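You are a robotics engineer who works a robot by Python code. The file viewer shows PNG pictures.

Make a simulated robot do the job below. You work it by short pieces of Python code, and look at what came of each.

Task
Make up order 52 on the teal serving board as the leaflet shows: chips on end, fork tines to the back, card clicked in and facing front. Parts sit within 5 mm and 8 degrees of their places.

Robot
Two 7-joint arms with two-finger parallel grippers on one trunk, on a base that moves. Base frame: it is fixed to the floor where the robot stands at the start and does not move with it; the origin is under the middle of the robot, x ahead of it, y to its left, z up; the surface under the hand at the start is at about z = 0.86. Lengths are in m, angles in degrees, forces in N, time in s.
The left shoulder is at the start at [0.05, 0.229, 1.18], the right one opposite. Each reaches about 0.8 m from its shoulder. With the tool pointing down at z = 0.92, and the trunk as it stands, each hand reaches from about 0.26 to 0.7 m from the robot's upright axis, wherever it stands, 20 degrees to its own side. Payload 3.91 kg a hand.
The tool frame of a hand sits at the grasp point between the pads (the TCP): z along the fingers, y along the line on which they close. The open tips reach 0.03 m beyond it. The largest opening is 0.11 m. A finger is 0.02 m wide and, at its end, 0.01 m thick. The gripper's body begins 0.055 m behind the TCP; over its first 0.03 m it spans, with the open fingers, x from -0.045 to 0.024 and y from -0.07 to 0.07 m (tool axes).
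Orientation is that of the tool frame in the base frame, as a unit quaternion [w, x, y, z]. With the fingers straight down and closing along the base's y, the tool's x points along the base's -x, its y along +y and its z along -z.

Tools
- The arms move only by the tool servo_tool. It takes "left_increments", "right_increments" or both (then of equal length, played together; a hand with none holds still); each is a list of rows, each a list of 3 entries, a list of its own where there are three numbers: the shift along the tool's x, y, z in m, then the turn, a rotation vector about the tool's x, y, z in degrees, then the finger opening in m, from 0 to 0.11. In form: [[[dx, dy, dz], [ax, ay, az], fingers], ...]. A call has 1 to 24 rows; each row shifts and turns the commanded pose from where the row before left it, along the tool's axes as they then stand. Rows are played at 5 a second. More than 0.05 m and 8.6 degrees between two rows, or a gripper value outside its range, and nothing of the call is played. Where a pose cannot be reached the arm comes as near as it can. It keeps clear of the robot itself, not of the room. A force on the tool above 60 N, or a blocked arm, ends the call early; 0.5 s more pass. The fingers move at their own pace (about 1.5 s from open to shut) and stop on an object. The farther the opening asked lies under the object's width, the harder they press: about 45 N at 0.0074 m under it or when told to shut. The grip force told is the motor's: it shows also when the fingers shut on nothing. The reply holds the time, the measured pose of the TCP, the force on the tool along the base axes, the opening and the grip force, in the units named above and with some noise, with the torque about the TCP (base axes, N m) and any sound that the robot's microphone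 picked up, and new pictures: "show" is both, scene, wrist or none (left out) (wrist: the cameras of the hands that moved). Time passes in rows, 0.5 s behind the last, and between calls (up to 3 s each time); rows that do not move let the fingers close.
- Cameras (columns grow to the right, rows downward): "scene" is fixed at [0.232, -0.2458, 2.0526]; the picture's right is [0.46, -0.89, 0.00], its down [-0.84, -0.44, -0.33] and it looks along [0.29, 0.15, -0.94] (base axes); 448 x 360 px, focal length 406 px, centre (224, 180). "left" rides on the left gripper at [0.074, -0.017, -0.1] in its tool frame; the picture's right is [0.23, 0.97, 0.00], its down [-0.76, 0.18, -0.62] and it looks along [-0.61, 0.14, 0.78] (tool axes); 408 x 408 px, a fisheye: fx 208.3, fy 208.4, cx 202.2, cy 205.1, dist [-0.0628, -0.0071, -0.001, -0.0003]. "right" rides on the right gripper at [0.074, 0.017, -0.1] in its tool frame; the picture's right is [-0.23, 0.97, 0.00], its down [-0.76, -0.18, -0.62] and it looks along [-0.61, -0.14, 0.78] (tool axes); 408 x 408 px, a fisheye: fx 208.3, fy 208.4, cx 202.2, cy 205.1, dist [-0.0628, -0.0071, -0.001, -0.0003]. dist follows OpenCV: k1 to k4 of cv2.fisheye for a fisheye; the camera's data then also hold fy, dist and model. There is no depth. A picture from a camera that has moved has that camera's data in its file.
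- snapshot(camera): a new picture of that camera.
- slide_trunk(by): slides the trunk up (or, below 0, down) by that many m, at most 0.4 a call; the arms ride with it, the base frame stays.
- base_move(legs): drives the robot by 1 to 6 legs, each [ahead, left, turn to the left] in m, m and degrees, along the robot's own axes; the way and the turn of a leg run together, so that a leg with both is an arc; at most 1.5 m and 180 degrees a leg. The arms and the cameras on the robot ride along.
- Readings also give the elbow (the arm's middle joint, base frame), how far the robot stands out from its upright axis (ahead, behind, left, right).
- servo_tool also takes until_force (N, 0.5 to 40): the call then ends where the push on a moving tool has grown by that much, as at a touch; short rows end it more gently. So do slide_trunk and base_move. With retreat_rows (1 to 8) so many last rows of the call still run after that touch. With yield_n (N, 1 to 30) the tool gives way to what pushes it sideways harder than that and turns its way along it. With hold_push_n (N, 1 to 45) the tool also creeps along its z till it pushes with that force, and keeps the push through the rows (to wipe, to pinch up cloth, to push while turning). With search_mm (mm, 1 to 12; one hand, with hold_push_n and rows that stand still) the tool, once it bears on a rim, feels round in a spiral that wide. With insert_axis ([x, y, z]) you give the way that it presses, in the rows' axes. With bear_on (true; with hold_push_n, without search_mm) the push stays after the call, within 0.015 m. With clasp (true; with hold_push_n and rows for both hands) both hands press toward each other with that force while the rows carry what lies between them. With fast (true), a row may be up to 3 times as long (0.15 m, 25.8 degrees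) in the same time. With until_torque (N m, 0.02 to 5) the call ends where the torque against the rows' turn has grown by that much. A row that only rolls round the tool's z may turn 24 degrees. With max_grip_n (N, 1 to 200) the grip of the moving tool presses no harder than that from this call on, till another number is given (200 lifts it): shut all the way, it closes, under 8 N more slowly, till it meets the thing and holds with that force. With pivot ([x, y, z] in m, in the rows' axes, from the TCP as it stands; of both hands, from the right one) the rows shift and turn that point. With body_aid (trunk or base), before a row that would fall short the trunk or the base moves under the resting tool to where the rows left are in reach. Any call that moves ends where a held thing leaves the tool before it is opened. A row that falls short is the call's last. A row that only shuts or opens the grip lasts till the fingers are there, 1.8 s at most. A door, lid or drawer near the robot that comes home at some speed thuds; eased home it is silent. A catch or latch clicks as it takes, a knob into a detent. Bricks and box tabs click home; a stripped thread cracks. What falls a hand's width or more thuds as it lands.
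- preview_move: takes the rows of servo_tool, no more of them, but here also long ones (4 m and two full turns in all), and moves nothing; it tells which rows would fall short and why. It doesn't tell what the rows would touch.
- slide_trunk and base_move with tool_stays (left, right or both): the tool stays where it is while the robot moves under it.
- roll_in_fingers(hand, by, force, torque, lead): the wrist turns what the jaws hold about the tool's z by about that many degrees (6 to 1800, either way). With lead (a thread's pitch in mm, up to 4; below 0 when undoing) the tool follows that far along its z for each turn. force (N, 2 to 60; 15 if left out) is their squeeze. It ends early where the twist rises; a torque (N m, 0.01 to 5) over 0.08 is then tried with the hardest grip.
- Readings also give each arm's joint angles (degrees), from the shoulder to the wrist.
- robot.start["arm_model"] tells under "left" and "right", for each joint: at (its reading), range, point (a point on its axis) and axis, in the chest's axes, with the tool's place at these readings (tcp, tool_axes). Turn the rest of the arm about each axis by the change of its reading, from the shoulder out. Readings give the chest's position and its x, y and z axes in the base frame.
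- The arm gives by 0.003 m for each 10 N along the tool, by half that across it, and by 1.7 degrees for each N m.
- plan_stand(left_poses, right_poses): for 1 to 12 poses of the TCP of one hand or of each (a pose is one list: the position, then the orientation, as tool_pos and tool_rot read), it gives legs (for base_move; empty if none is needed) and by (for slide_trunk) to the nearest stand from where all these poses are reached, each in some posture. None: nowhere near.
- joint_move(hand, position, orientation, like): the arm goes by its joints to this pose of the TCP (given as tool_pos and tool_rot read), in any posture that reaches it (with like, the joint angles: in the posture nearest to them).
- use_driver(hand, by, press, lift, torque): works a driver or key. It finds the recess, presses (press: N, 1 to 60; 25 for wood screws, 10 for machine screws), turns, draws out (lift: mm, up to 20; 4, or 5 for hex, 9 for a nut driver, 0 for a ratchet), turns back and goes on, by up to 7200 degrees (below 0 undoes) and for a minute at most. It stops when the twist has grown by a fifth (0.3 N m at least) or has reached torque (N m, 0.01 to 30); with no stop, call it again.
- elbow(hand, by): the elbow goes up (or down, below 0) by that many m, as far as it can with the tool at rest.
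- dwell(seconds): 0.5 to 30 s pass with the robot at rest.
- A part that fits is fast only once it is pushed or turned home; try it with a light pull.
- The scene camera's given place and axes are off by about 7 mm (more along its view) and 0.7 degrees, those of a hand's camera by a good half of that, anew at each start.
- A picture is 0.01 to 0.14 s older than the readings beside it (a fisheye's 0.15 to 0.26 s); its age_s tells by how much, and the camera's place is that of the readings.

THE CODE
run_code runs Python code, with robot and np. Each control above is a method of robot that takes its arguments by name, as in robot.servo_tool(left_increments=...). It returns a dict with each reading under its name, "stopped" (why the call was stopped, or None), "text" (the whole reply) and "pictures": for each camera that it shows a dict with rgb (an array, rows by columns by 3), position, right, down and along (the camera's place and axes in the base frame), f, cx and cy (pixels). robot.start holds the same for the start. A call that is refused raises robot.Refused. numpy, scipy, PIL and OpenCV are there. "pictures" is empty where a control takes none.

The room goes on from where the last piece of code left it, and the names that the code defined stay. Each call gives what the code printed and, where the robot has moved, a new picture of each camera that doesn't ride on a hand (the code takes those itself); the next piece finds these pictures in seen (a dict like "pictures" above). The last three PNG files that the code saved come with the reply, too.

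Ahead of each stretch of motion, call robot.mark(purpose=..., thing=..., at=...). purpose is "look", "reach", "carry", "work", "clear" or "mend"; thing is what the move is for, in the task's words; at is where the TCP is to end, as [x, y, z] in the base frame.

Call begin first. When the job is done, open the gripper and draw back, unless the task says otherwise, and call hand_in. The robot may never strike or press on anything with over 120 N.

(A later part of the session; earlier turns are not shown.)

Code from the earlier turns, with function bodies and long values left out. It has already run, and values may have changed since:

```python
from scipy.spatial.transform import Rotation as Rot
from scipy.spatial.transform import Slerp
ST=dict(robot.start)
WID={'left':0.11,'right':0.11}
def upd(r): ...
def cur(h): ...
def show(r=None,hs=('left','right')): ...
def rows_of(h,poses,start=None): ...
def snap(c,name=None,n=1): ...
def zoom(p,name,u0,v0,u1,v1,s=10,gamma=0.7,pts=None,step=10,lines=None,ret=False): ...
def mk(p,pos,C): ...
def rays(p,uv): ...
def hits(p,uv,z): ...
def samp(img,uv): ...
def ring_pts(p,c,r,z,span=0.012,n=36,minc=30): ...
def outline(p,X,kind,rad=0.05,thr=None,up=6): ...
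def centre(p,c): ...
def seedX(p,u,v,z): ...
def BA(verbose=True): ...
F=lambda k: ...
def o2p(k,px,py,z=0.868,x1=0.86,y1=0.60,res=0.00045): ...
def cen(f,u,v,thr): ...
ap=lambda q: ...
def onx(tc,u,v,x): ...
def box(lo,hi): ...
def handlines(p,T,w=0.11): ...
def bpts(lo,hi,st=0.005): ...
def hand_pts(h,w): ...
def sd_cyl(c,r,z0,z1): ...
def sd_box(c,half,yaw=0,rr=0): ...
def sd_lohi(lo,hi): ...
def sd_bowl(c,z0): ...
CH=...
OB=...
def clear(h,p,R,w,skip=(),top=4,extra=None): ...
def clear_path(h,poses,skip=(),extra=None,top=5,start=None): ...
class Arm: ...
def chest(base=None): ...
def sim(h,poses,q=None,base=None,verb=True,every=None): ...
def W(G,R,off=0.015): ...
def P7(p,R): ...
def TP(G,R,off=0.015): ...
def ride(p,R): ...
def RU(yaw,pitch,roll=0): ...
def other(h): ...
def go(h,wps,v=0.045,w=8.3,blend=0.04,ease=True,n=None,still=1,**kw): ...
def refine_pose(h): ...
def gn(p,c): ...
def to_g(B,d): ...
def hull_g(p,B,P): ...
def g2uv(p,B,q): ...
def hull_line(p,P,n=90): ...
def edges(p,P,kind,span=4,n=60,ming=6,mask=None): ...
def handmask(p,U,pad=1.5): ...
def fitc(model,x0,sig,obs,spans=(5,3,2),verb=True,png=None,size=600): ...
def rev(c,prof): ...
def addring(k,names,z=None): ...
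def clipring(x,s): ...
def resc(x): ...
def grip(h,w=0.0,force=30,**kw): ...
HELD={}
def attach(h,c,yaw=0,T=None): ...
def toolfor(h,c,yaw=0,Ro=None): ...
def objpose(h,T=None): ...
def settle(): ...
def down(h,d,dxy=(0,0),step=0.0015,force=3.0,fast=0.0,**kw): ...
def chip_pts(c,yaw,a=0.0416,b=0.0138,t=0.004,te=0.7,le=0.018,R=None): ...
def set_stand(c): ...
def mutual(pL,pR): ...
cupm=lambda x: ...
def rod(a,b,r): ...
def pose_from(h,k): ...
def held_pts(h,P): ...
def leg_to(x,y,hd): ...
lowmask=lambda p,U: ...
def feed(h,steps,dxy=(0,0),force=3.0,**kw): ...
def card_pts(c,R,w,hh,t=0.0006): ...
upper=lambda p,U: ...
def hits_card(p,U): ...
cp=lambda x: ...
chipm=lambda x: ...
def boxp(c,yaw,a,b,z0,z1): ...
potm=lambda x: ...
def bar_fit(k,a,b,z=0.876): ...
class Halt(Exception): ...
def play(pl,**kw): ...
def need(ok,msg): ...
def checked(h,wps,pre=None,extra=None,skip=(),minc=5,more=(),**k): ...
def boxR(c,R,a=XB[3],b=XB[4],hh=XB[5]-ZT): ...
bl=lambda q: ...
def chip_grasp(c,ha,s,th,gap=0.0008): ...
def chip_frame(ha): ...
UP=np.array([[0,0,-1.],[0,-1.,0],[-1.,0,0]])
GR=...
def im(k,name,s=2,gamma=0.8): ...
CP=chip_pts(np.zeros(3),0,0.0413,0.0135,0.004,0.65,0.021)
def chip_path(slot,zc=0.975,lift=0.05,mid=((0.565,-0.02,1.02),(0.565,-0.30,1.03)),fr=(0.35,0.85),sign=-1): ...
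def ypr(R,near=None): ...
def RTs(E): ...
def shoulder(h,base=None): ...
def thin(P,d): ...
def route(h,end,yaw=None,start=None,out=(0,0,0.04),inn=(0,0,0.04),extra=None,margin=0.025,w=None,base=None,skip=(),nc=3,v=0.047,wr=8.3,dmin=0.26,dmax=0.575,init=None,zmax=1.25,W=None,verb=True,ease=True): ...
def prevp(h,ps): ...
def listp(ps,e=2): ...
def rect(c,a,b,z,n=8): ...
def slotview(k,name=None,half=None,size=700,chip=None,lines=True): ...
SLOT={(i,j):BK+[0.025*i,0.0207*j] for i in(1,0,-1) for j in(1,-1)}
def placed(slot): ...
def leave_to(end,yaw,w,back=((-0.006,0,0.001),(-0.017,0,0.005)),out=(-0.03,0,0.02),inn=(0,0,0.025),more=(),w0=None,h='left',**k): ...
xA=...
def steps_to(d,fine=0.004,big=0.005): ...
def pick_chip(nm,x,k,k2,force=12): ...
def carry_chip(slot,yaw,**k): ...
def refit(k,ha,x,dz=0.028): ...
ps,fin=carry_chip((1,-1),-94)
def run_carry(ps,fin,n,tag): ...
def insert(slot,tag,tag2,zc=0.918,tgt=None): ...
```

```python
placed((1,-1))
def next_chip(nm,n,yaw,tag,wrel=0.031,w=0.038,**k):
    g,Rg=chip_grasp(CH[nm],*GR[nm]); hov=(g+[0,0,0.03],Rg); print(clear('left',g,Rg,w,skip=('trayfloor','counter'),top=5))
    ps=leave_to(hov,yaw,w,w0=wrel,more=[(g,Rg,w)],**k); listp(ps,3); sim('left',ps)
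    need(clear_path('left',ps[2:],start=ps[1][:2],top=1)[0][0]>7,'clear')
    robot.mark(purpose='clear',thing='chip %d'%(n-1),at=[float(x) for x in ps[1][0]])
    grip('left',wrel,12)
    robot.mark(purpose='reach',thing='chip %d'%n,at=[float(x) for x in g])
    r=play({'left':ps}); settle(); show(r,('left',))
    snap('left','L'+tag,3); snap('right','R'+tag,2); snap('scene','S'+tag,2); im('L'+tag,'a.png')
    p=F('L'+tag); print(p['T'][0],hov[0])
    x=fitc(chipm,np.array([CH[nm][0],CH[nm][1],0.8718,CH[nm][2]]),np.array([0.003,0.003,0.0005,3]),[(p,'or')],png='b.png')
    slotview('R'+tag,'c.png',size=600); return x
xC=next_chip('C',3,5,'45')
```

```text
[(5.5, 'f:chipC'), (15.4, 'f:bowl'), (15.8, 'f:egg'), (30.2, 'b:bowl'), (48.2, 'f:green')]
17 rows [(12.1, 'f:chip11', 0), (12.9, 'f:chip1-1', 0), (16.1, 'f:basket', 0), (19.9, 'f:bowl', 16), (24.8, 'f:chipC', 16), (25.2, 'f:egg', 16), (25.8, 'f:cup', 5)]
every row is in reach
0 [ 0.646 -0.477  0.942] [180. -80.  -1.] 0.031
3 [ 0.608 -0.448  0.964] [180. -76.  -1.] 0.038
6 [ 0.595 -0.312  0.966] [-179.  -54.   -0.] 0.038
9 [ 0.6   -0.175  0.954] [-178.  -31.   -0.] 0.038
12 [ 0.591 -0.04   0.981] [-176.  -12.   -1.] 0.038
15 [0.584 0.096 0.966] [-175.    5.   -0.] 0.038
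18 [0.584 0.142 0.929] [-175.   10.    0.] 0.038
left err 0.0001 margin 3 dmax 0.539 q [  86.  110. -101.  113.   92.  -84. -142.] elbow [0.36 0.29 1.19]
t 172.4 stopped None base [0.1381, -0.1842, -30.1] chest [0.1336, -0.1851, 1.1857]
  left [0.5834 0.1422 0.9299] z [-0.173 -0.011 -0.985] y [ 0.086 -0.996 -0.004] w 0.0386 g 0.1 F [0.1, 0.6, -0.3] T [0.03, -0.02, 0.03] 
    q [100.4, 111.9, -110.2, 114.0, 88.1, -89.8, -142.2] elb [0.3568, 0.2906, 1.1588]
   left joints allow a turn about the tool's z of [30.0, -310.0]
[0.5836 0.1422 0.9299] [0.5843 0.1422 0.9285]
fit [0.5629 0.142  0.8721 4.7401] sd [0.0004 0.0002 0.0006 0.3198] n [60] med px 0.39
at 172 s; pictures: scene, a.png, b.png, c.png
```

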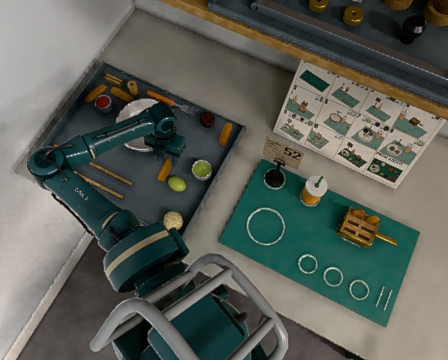

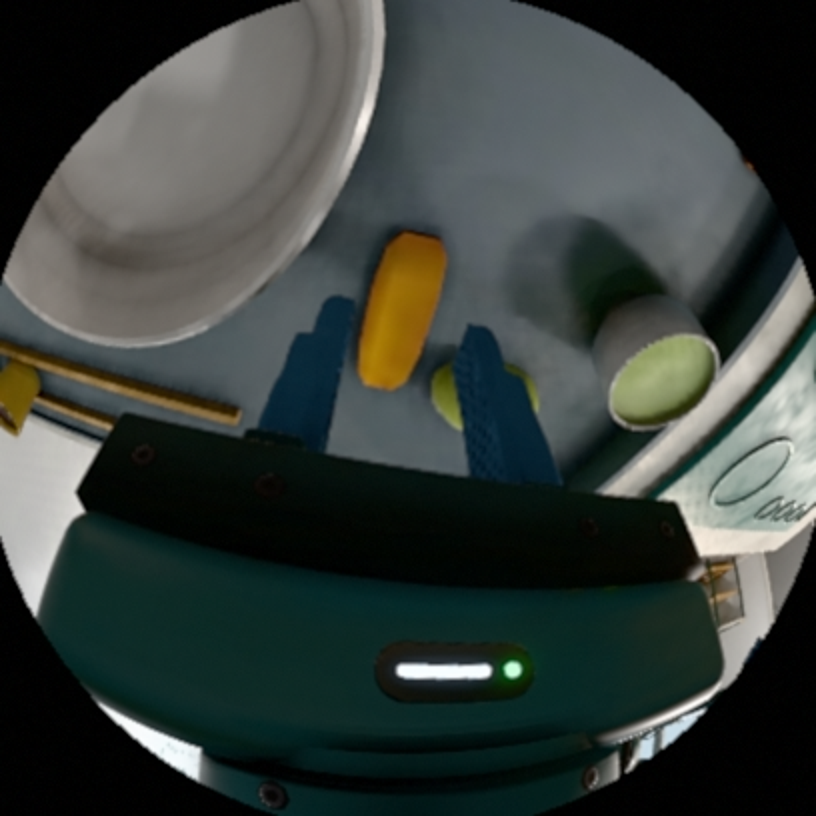

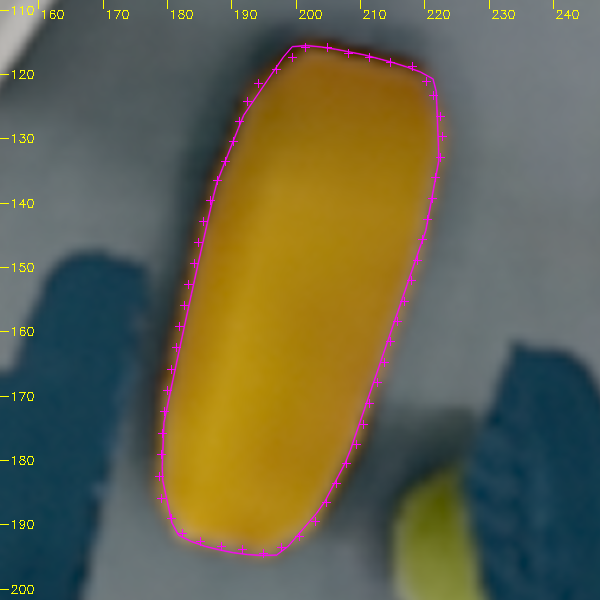

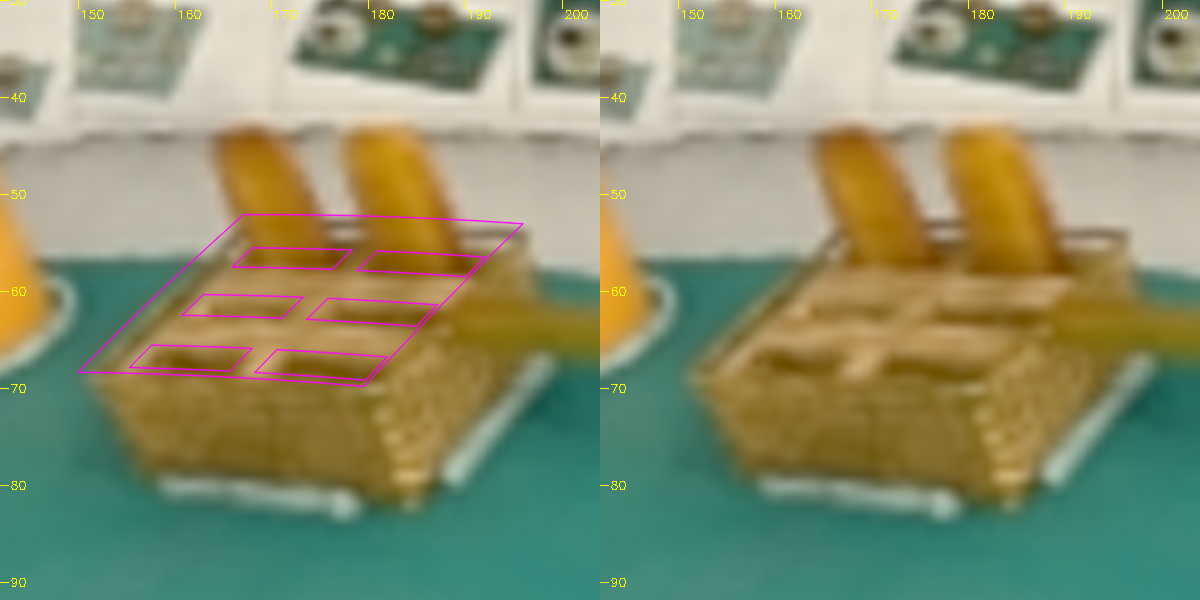

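```python
pick_chip('C',xC,'L45','L46')
refit('L46',184.8,xC)
ps,fin=carry_chip((0,1),-5)
```

```text
to [0.5853 0.1439 0.8985] turn 0.19843688562270978
None [0.5844 0.1433 0.8989] [0.9, 0.3, 0.2]
t 176.3 stopped None base [0.1381, -0.1842, -30.1] chest [0.1337, -0.1851, 1.1857]
  left [0.5843 0.1433 0.8988] z [-0.179 -0.018 -0.984] y [ 0.084 -0.996  0.002] w 0.0275 g 12.1 F [-0.5, -0.3, 0.5] T [0.01, 0.03, -0.03] 
    q [98.4, 110.0, -114.8, 111.4, 87.4, -83.5, -143.1] elb [0.3665, 0.2885, 1.1661]
fit [  0.562    0.1417   0.8711 185.1011] sd [0.0004 0.0002 0.0004 0.351 ] n [35] med px 0.37
(array([-0.0177,  0.0002,  0.0317]), array([[-0.9839,  0.0051, -0.1787],
       [ 0.0046,  1.    ,  0.0032],
       [ 0.1787,  0.0024, -0.9839]]))
fit [  0.562    0.1417   0.8711 185.0645] sd [0.0003 0.0002 0.0002 0.3396] n [35] med px 0.37
[-0.0177  0.0002  0.0317] 0.25821206296640753
18 rows [(6.1, 'x:trayfloor', 0), (6.9, 'f:trayfloor', 0), (12.6, 'x:egg', 0), (14.1, 'x:counter', 0), (14.9, 'f:counter', 0), (16.2, 'x:basket', 17), (16.5, 'x:chip11', 17)]
0 [0.585 0.144 0.915] [-175.   10.    0.] 0.0
3 [0.593 0.063 0.978] [-176.   -5.   -2.] 0.0
6 [ 0.605 -0.068  0.987] [-175.  -19.    0.] 0.0
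9 [ 0.603 -0.2    0.997] [-175.  -33.    1.] 0.0
12 [ 0.601 -0.323  1.015] [-180.  -55.   -0.] 0.0
15 [ 0.621 -0.418  1.015] [179. -76.  -1.] 0.0
17 [ 0.625 -0.435  0.998] [179. -80.  -1.] 0.0
left err 0.0001 margin 7 dmax 0.473 q [  94.   -5. -124.   86.   32. -106.  -50.] elbow [ 0.54 -0.2   1.2 ]
[(8.4, 'f:basket'), (18.0, 'f:chip11'), (18.4, 'f:chip1-1'), (36.6, 'b:board'), (46.4, 'b:basket'), (48.6, 'b:counter')]
every row is in reach
at 176 s; pictures: scene, b.png
```

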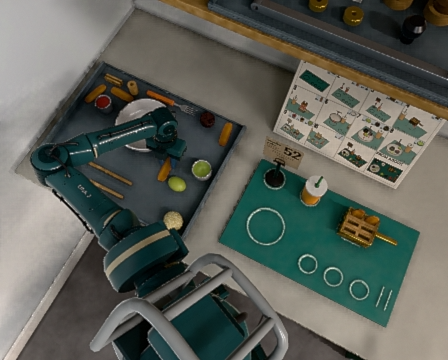

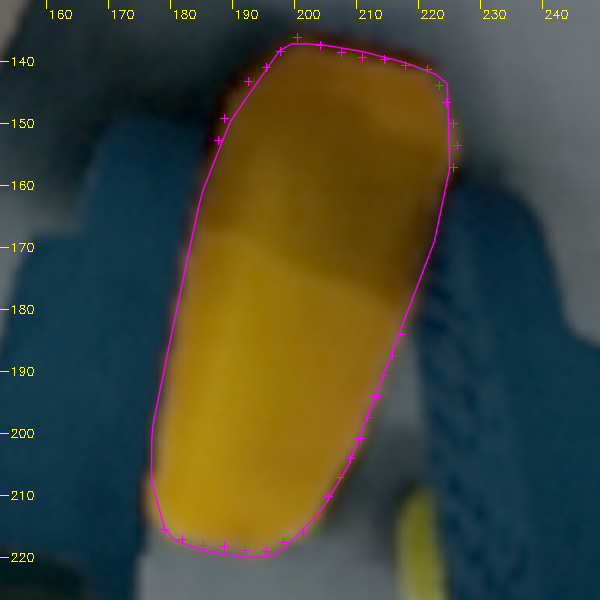

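```python
run_carry(ps,fin,3,'47'); print(SLOT[(0,1)])
```

```text
t 180.8 stopped None base [0.1381, -0.1842, -30.1] chest [0.1352, -0.1853, 1.1832]
  left [ 0.6234 -0.436   0.9984] z [ 0.985 -0.005 -0.173] y [-0.006 -1.    -0.005] w 0.0275 g 12.0 F [-1.1, 0.0, 0.0] T [0.03, 0.02, -0.02] 
    q [94.6, -5.1, -123.9, 86.3, 32.5, -106.2, -50.6] elb [0.5347, -0.2037, 1.1971]
   left joints allow a turn about the tool's z of [130.0, -280.0]
chip [ 0.6521 -0.4362  0.9753] bottom [ 0.6523 -0.436   0.934 ]
[ 0.6534 -0.4355]
at 181 s; pictures: scene, a.png, b.png, c.png
```

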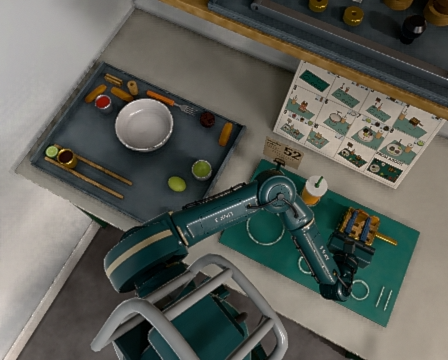

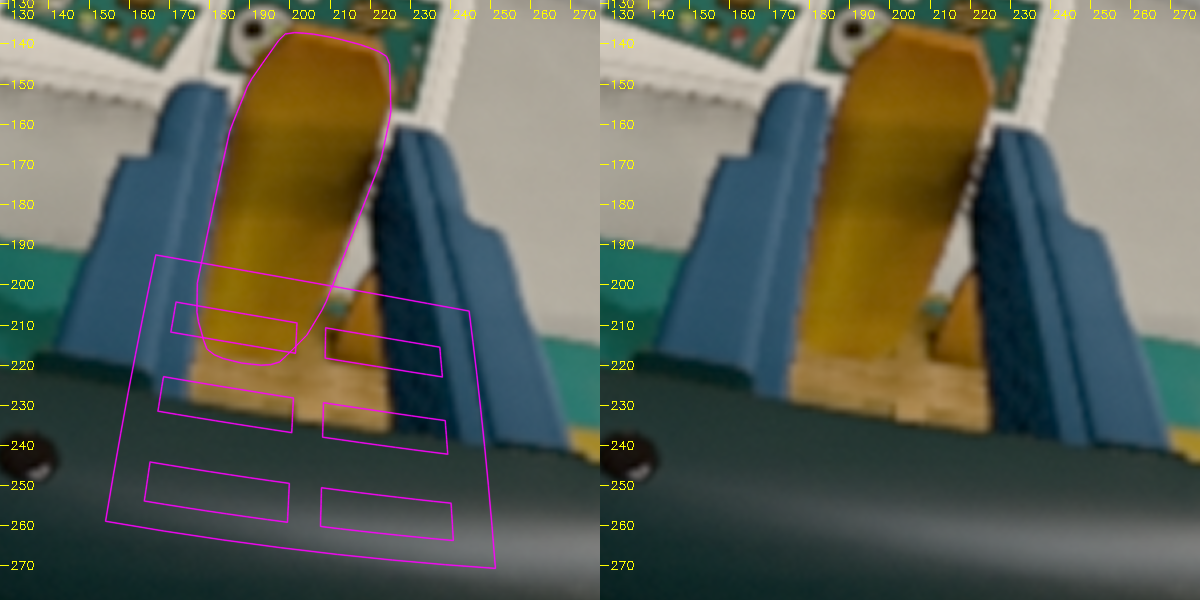

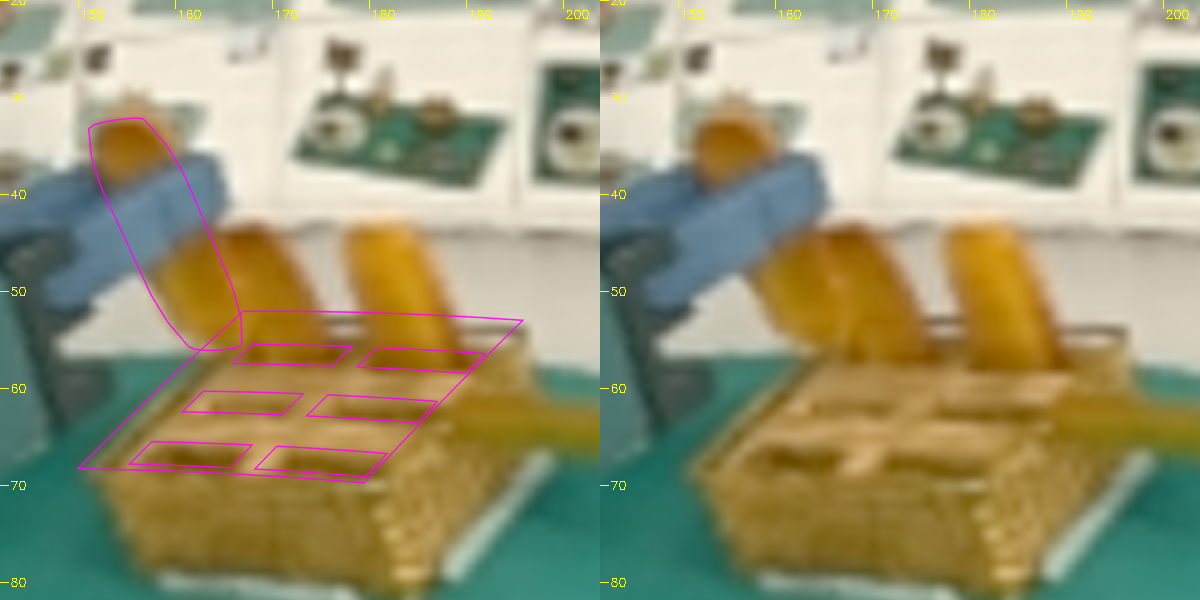

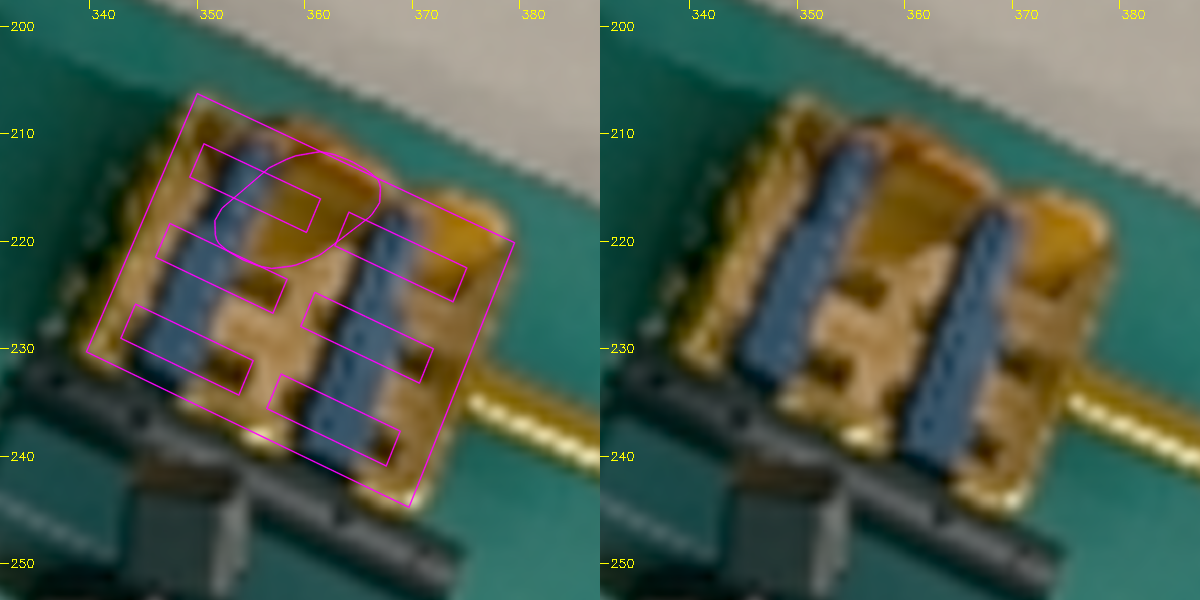

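```python
c=insert((0,1),'47','48',tgt=SLOT[(0,1)]+[-0.0004,0.0003])
```

```text
t 184.4 stopped None base [0.1381, -0.1842, -30.1] chest [0.1351, -0.1852, 1.1833]
  left [ 0.6259 -0.4346  0.94  ] z [ 0.985 -0.002 -0.173] y [-0.003 -1.    -0.005] w 0.0275 g 12.0 F [-0.2, 0.0, 2.0] T [-0.02, -0.01, 0.03] 
    q [87.0, -7.3, -127.8, 79.7, 28.7, -104.1, -47.6] elb [0.5291, -0.2121, 1.1527]
chip [ 0.6539 -0.4348  0.9164]
at 184 s; pictures: scene, a.png
```

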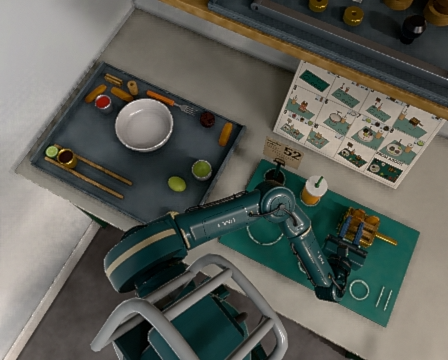

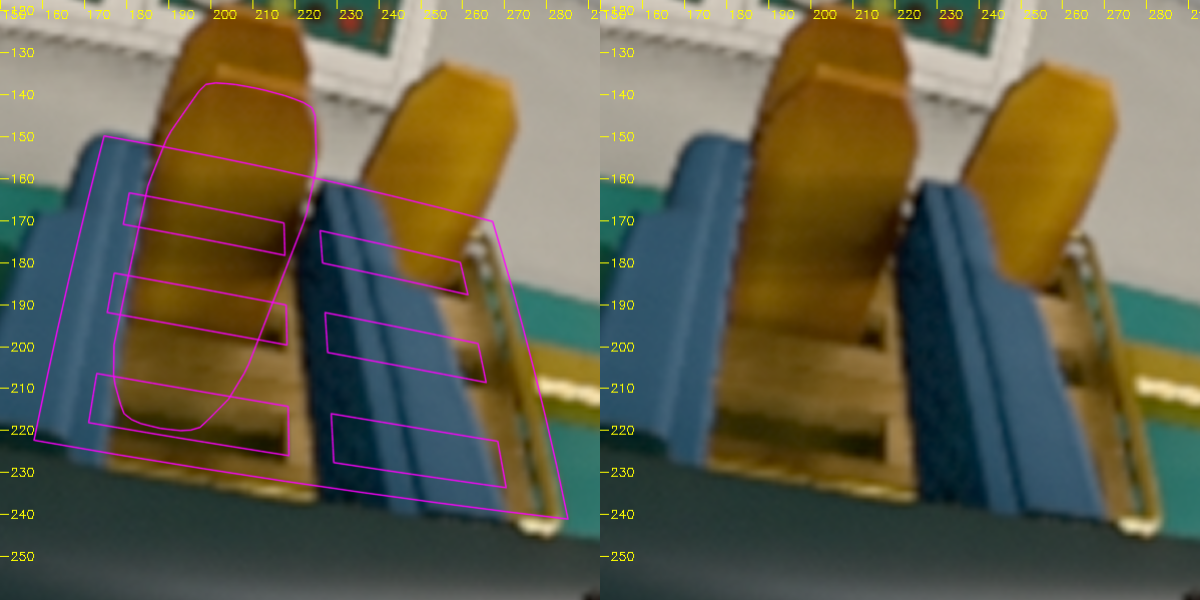

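```python
placed((0,1))
xD=next_chip('D',4,9,'49',wrel=0.034,w=0.038)
```

```text
[(5.5, 'f:chipD'), (13.5, 'f:trayR'), (13.6, 'f:trayB'), (15.9, 'f:patty'), (58.3, 'b:trayR')]
17 rows [(14.2, 'f:chip01', 0), (14.9, 'f:basket', 0), (17.9, 'b:card', 10), (19.6, 'f:trayR', 16), (22.3, 'f:patty', 16), (24.8, 'f:chipD', 16), (25.5, 'f:card', 10)]
every row is in reach
0 [ 0.62  -0.435  0.94 ] [178. -80.  -2.] 0.034
3 [ 0.588 -0.421  0.972] [-179.  -74.   -2.] 0.038
6 [ 0.602 -0.331  1.017] [-170.  -52.   -1.] 0.038
9 [ 0.622 -0.197  1.041] [-166.  -32.    1.] 0.038
12 [ 0.646 -0.064  1.029] [-165.  -13.    2.] 0.038
15 [0.739 0.016 0.971] [-169.    5.    1.] 0.038
18 [0.778 0.034 0.929] [-171.   10.    0.] 0.038
left err 0.0001 margin 2 dmax 0.524 q [  91.   69. -105.   69.  102.  -85. -142.] elbow [0.55 0.17 1.18]
t 189.7 stopped None base [0.1381, -0.1842, -30.1] chest [0.1346, -0.1844, 1.1797]
  left [0.7793 0.0324 0.9291] z [-0.165 -0.031 -0.986] y [ 0.162 -0.987  0.004] w 0.0381 g 0.0 F [0.1, -0.2, 0.1] T [-0.02, 0.01, 0.01] 
    q [99.6, 67.7, -116.9, 69.2, 106.3, -82.0, -142.6] elb [0.5474, 0.1617, 1.1915]
   left joints allow a turn about the tool's z of [30.0, -320.0]
[0.7787 0.0326 0.9289] [0.7777 0.0336 0.9285]
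fit [0.7556 0.0311 0.8718 8.6575] sd [0.0003 0.0001 0.0004 0.2928] n [60] med px 0.41
at 190 s; pictures: scene, a.png, b.png, c.png
```

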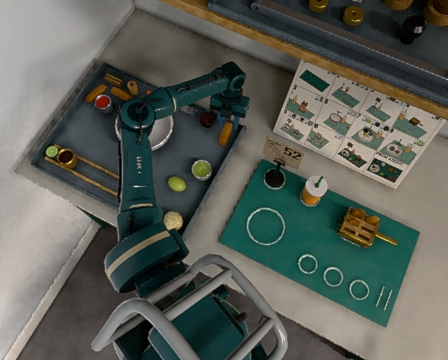

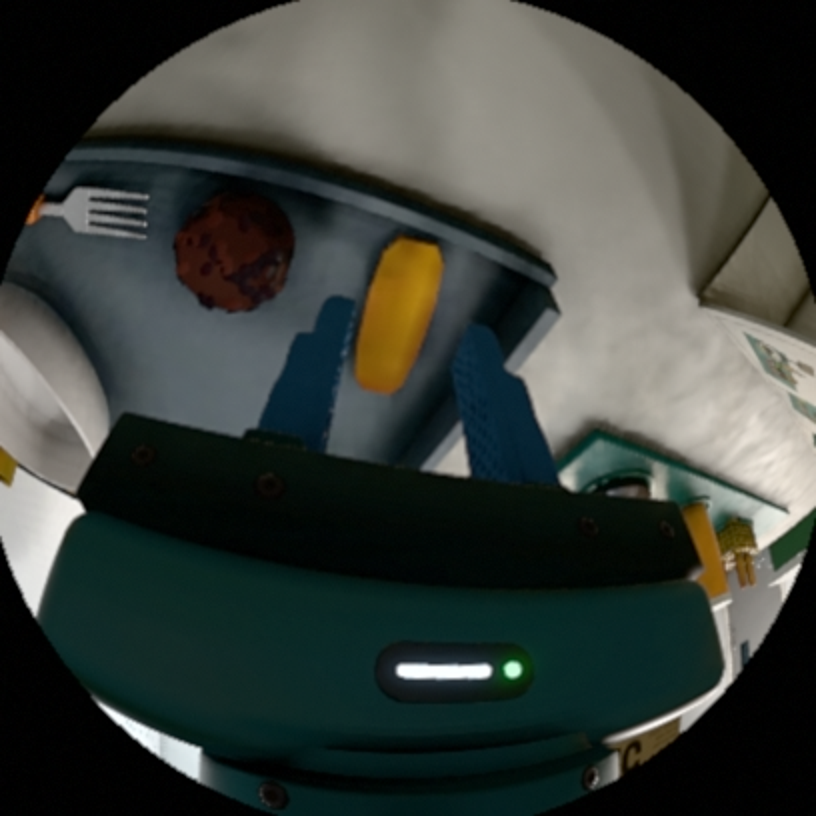

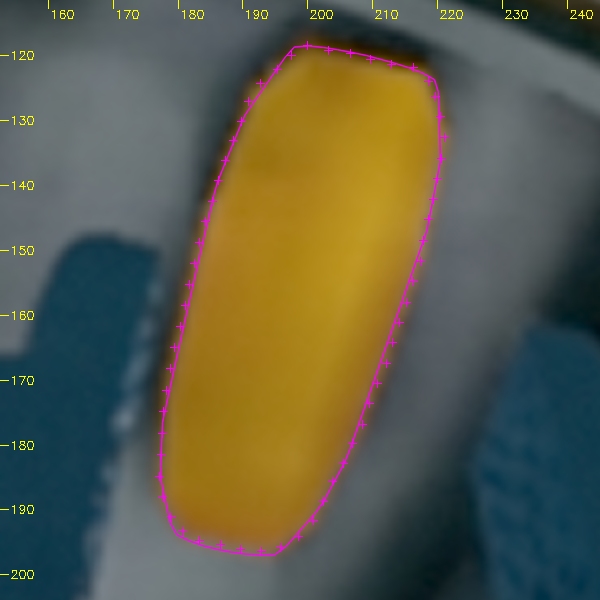

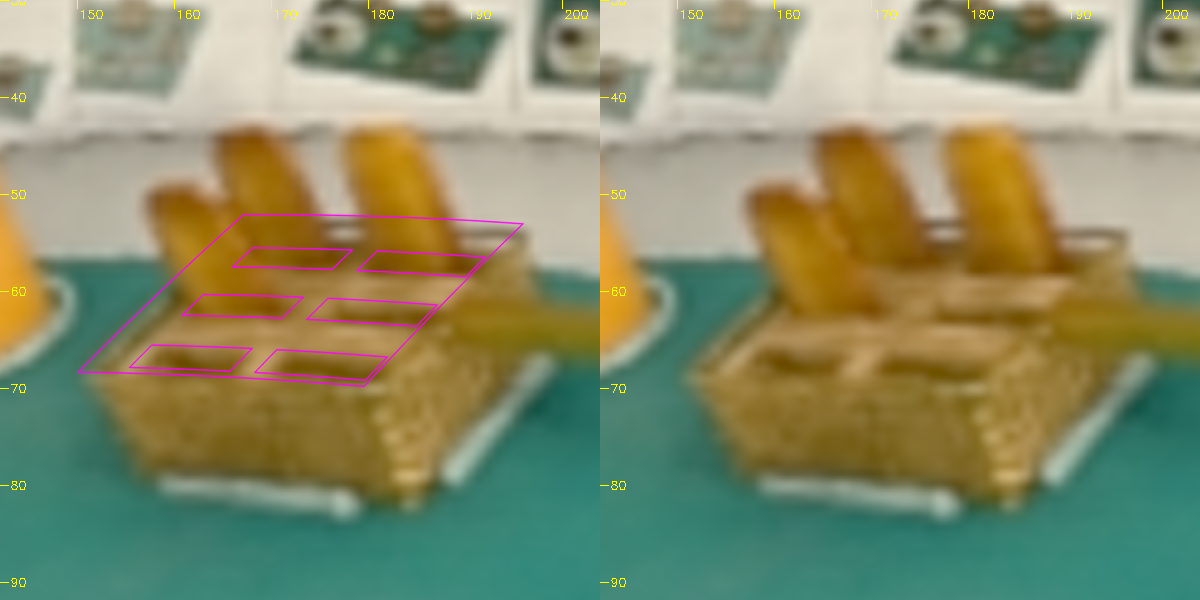

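```python
_card=OB['card']; OB['card']=lambda P,f=_card:f(P)-0.012
_straw=OB['straw']; OB['straw']=lambda P,f=_straw:f(P)-0.008
pick_chip('D',xD,'L49','L50')
refit('L50',188.7,xD)
ps,fin=carry_chip((0,-1),-9)
```

```text
to [0.7778 0.0344 0.8985] turn 0.7981101388020021
stopped in row 10 (left hand): the force on the tool changed by as much as was asked; the commanded pose now lies on the row's line, as far along as the tool got [0.7788 0.0337 0.9004] [-0.3, -0.2, 0.7]
t 194.0 stopped None base [0.1381, -0.1842, -30.1] chest [0.1346, -0.1844, 1.1797]
  left [0.7788 0.0337 0.9003] z [-0.174 -0.023 -0.984] y [ 0.148 -0.989 -0.003] w 0.0275 g 11.8 F [0.0, -0.3, 0.0] T [0.01, 0.01, -0.02] 
    q [95.0, 66.4, -116.7, 67.2, 107.0, -78.8, -144.5] elb [0.5548, 0.1574, 1.1806]
fit [  0.7548   0.0308   0.8711 189.298 ] sd [0.0003 0.0002 0.0003 0.3233] n [36] med px 0.27
(array([-0.0187,  0.0003,  0.0331]), array([[-0.9842,  0.0125, -0.1766],
       [ 0.0132,  0.9999, -0.003 ],
       [ 0.1765, -0.0053, -0.9843]]))
fit [  0.7554   0.0312   0.8724 189.1786] sd [0.0002 0.0002 0.0002 0.324 ] n [36] med px 0.34
[-0.0182  0.0001  0.0318] 0.6062325880993171
35 rows [(6.0, 'x:trayB', 0), (7.5, 'x:trayfloor', 0), (8.2, 'f:trayfloor', 0), (13.9, 'x:chip01', 34), (15.5, 'x:counter', 0), (16.2, 'f:counter', 0), (16.2, 'x:basket', 34)]
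0 [0.776 0.037 0.916] [-171.   10.   -1.] 0.0
3 [0.725 0.072 1.005] [-158.    7.  -19.] 0.0
6 [0.677 0.093 1.086] [-143.   -3.  -36.] 0.0
9 [0.669 0.061 1.151] [-130.  -22.  -38.] 0.0
12 [ 0.692 -0.008  1.183] [-126.  -44.  -27.] 0.0
15 [ 0.712 -0.084  1.198] [-126.  -64.  -14.] 0.0
18 [ 0.717 -0.161  1.204] [-130.  -82.   -2.] 0.0
21 [ 0.698 -0.239  1.204] [  41.  -81. -172.] 0.0
24 [ 0.653 -0.325  1.194] [  28.  -67. -166.] 0.0
27 [ 0.586 -0.427  1.152] [   7.  -61. -165.] 0.0
30 [ 0.596 -0.474  1.068] [  -2.  -83. -175.] 0.0
33 [ 0.624 -0.477  1.008] [178. -81.  -2.] 0.0
34 [ 0.625 -0.477  0.999] [178. -80.  -2.] 0.0
left err 0.0698 margin 0 dmax 0.525 q [  90.  -10. -119.   74.   28. -104.  -58.] elbow [ 0.52 -0.22  1.17]
[(1.2, 'f:chip01'), (8.7, 'f:basket'), (17.9, 'f:chip1-1'), (18.4, 'f:chip11'), (36.8, 'b:board'), (46.5, 'b:basket')]
left hand would fall short: row 5, 6, 7, 8, 9, 10, 18, 19 (row 5: joint 3, 6 at its end (1 is at the shoulder); short by 0.017 m and 4.0 degrees; another posture of the arm reaches the last pose; with body_aid the robot looks for a place from which the rows are in reach)
Traceback (most recent call last):
  File "code103", line 5, in <module>
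    ps,fin=carry_chip((0,-1),-9)
           ~~~~~~~~~~^^^^^^^^^^^
  File "code95", line 18, in carry_chip
    need(prevp('left',ps+[(*fin,0.0)]),'reach'); return ps,fin
    ~~~~^^^^^^^^^^^^^^^^^^^^^^^^^^^^^^^^^^^^^^^
  File "code74", line 14, in need
    if not ok: raise Halt(msg)
               ^^^^^^^^^^^^^^^
Halt: reach
at 194 s; pictures: scene, b.png
```

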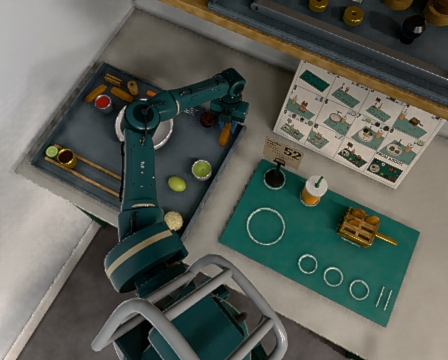

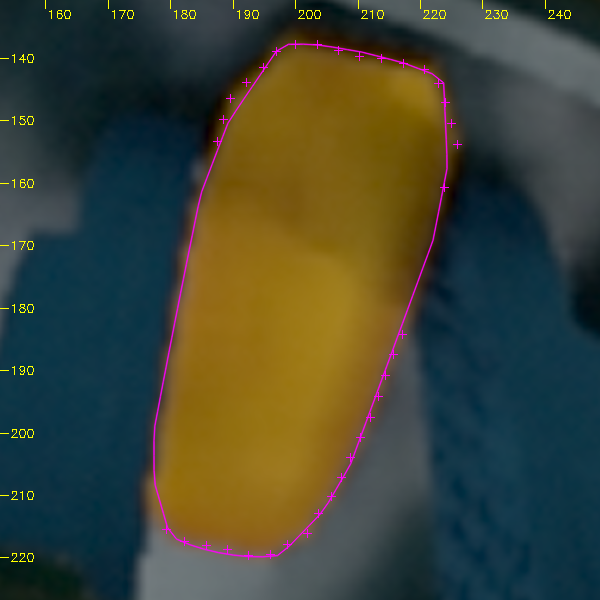

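```python
SLOT[(0,-1)]=np.array([0.6532,-0.4774])
ps,fin=carry_chip((0,-1),-9,init=np.array([[0.64,0.0,0.98],[0.57,-0.18,1.0],[0.58,-0.38,1.01]]))
need(len(ps)<=24,'long')
run_carry(ps,fin,4,'51'); print(SLOT[(0,-1)])
```

```text
19 rows [(5.8, 'x:trayB', 0), (7.5, 'x:trayfloor', 0), (8.4, 'f:trayfloor', 0), (12.7, 'b:card', 7), (14.4, 'x:chip01', 18), (15.5, 'x:counter', 0), (16.2, 'x:basket', 18)]
0 [0.776 0.035 0.916] [-172.   10.   -0.] 0.0
3 [0.685 0.016 0.983] [-175.   -9.   -1.] 0.0
6 [ 0.621 -0.104  0.997] [-177.  -26.   -1.] 0.0
9 [ 0.59  -0.238  0.998] [-178.  -37.   -0.] 0.0
12 [ 0.57  -0.375  1.   ] [-179.  -49.    0.] 0.0
15 [ 0.596 -0.477  1.015] [179. -70.  -1.] 0.0
18 [ 0.625 -0.478  0.999] [178. -80.  -2.] 0.0
left err 0.0001 margin 8 dmax 0.523 q [  93.  -12. -123.   74.   34. -102.  -55.] elbow [ 0.51 -0.23  1.18]
[(1.7, 'f:chip01'), (8.7, 'f:basket'), (18.2, 'f:chip1-1'), (18.7, 'f:chip11'), (36.8, 'b:board'), (46.7, 'b:basket')]
every row is in reach
t 198.7 stopped None base [0.1381, -0.1842, -30.1] chest [0.1347, -0.1844, 1.1796]
  left [ 0.6267 -0.4779  0.9975] z [ 0.984  0.009 -0.18 ] y [ 0.008 -1.    -0.009] w 0.0275 g 11.7 F [-0.1, 0.7, -0.9] T [-0.02, 0.01, 0.01] 
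    q [95.0, -13.0, -126.1, 73.9, 37.8, -100.8, -52.9] elb [0.5099, -0.2351, 1.1971]
   left joints allow a turn about the tool's z of [130.0, -280.0]
chip [ 0.6546 -0.477   0.9733] bottom [ 0.6544 -0.4769  0.932 ]
[ 0.6532 -0.4774]
at 199 s; pictures: scene, a.png, b.png, c.png
```

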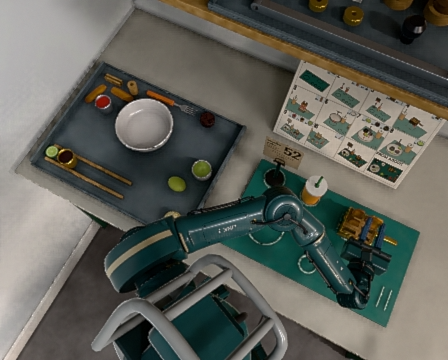

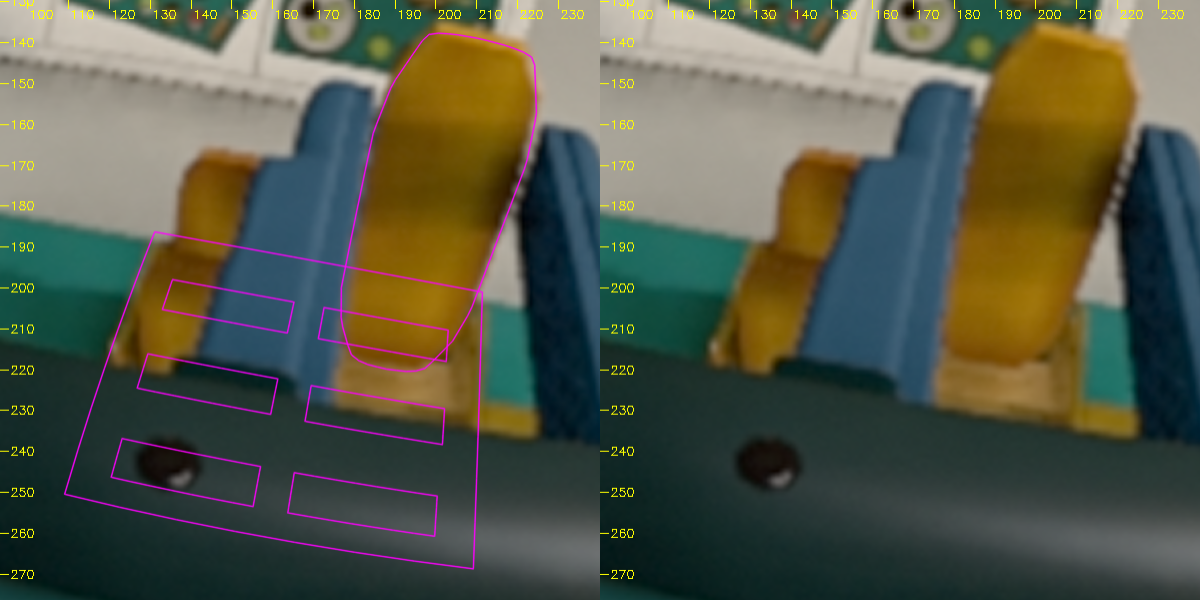

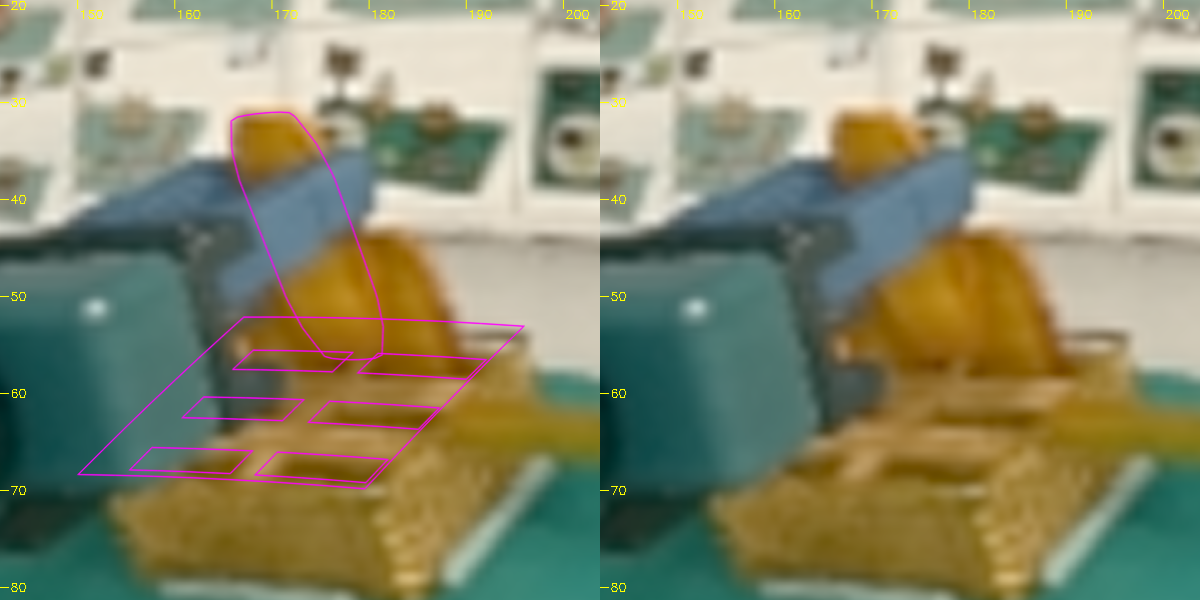

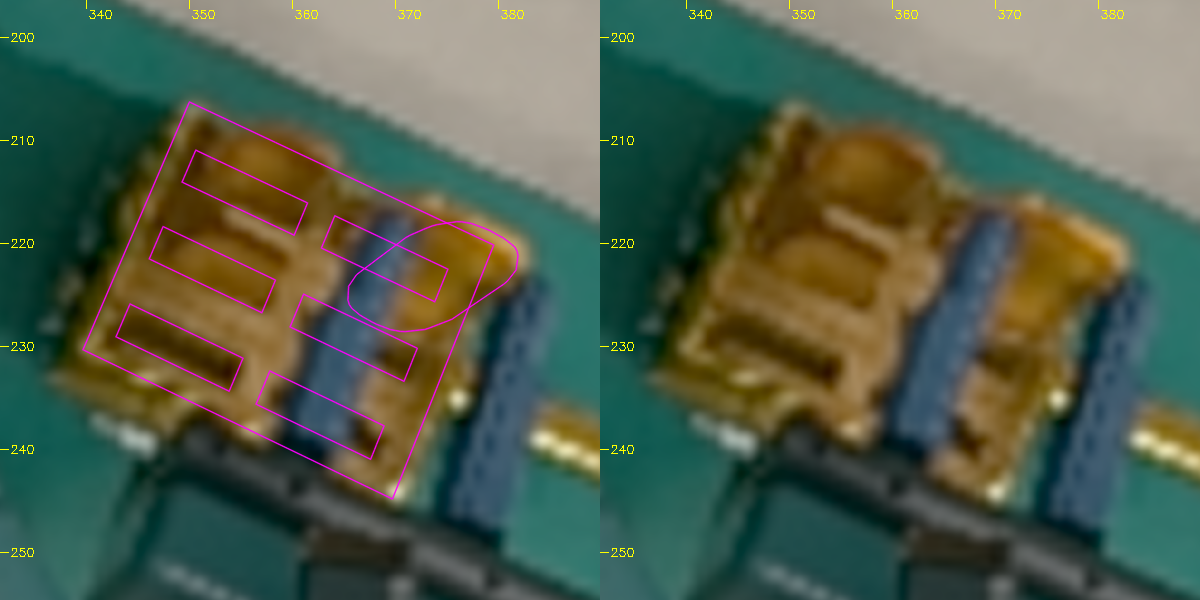

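```python
c=insert((0,-1),'51','52',zc=0.9188,tgt=SLOT[(0,-1)]+[-0.0004,0])
zoom(F('S49'),'b.png',335,200,385,250,14,0.7)
```

```text
t 202.2 stopped None base [0.1381, -0.1842, -30.1] chest [0.1347, -0.1844, 1.1779]
  left [ 0.6246 -0.4773  0.9433] z [ 0.983  0.009 -0.182] y [ 0.008 -1.    -0.009] w 0.0275 g 12.0 F [-0.1, -0.5, 0.3] T [0.03, 0.03, 0.0] 
    q [84.4, -12.9, -124.6, 67.8, 28.4, -101.1, -53.9] elb [0.5061, -0.2358, 1.1384]
chip [ 0.6527 -0.4771  0.9188]
at 202 s; pictures: scene, a.png, b.png
```

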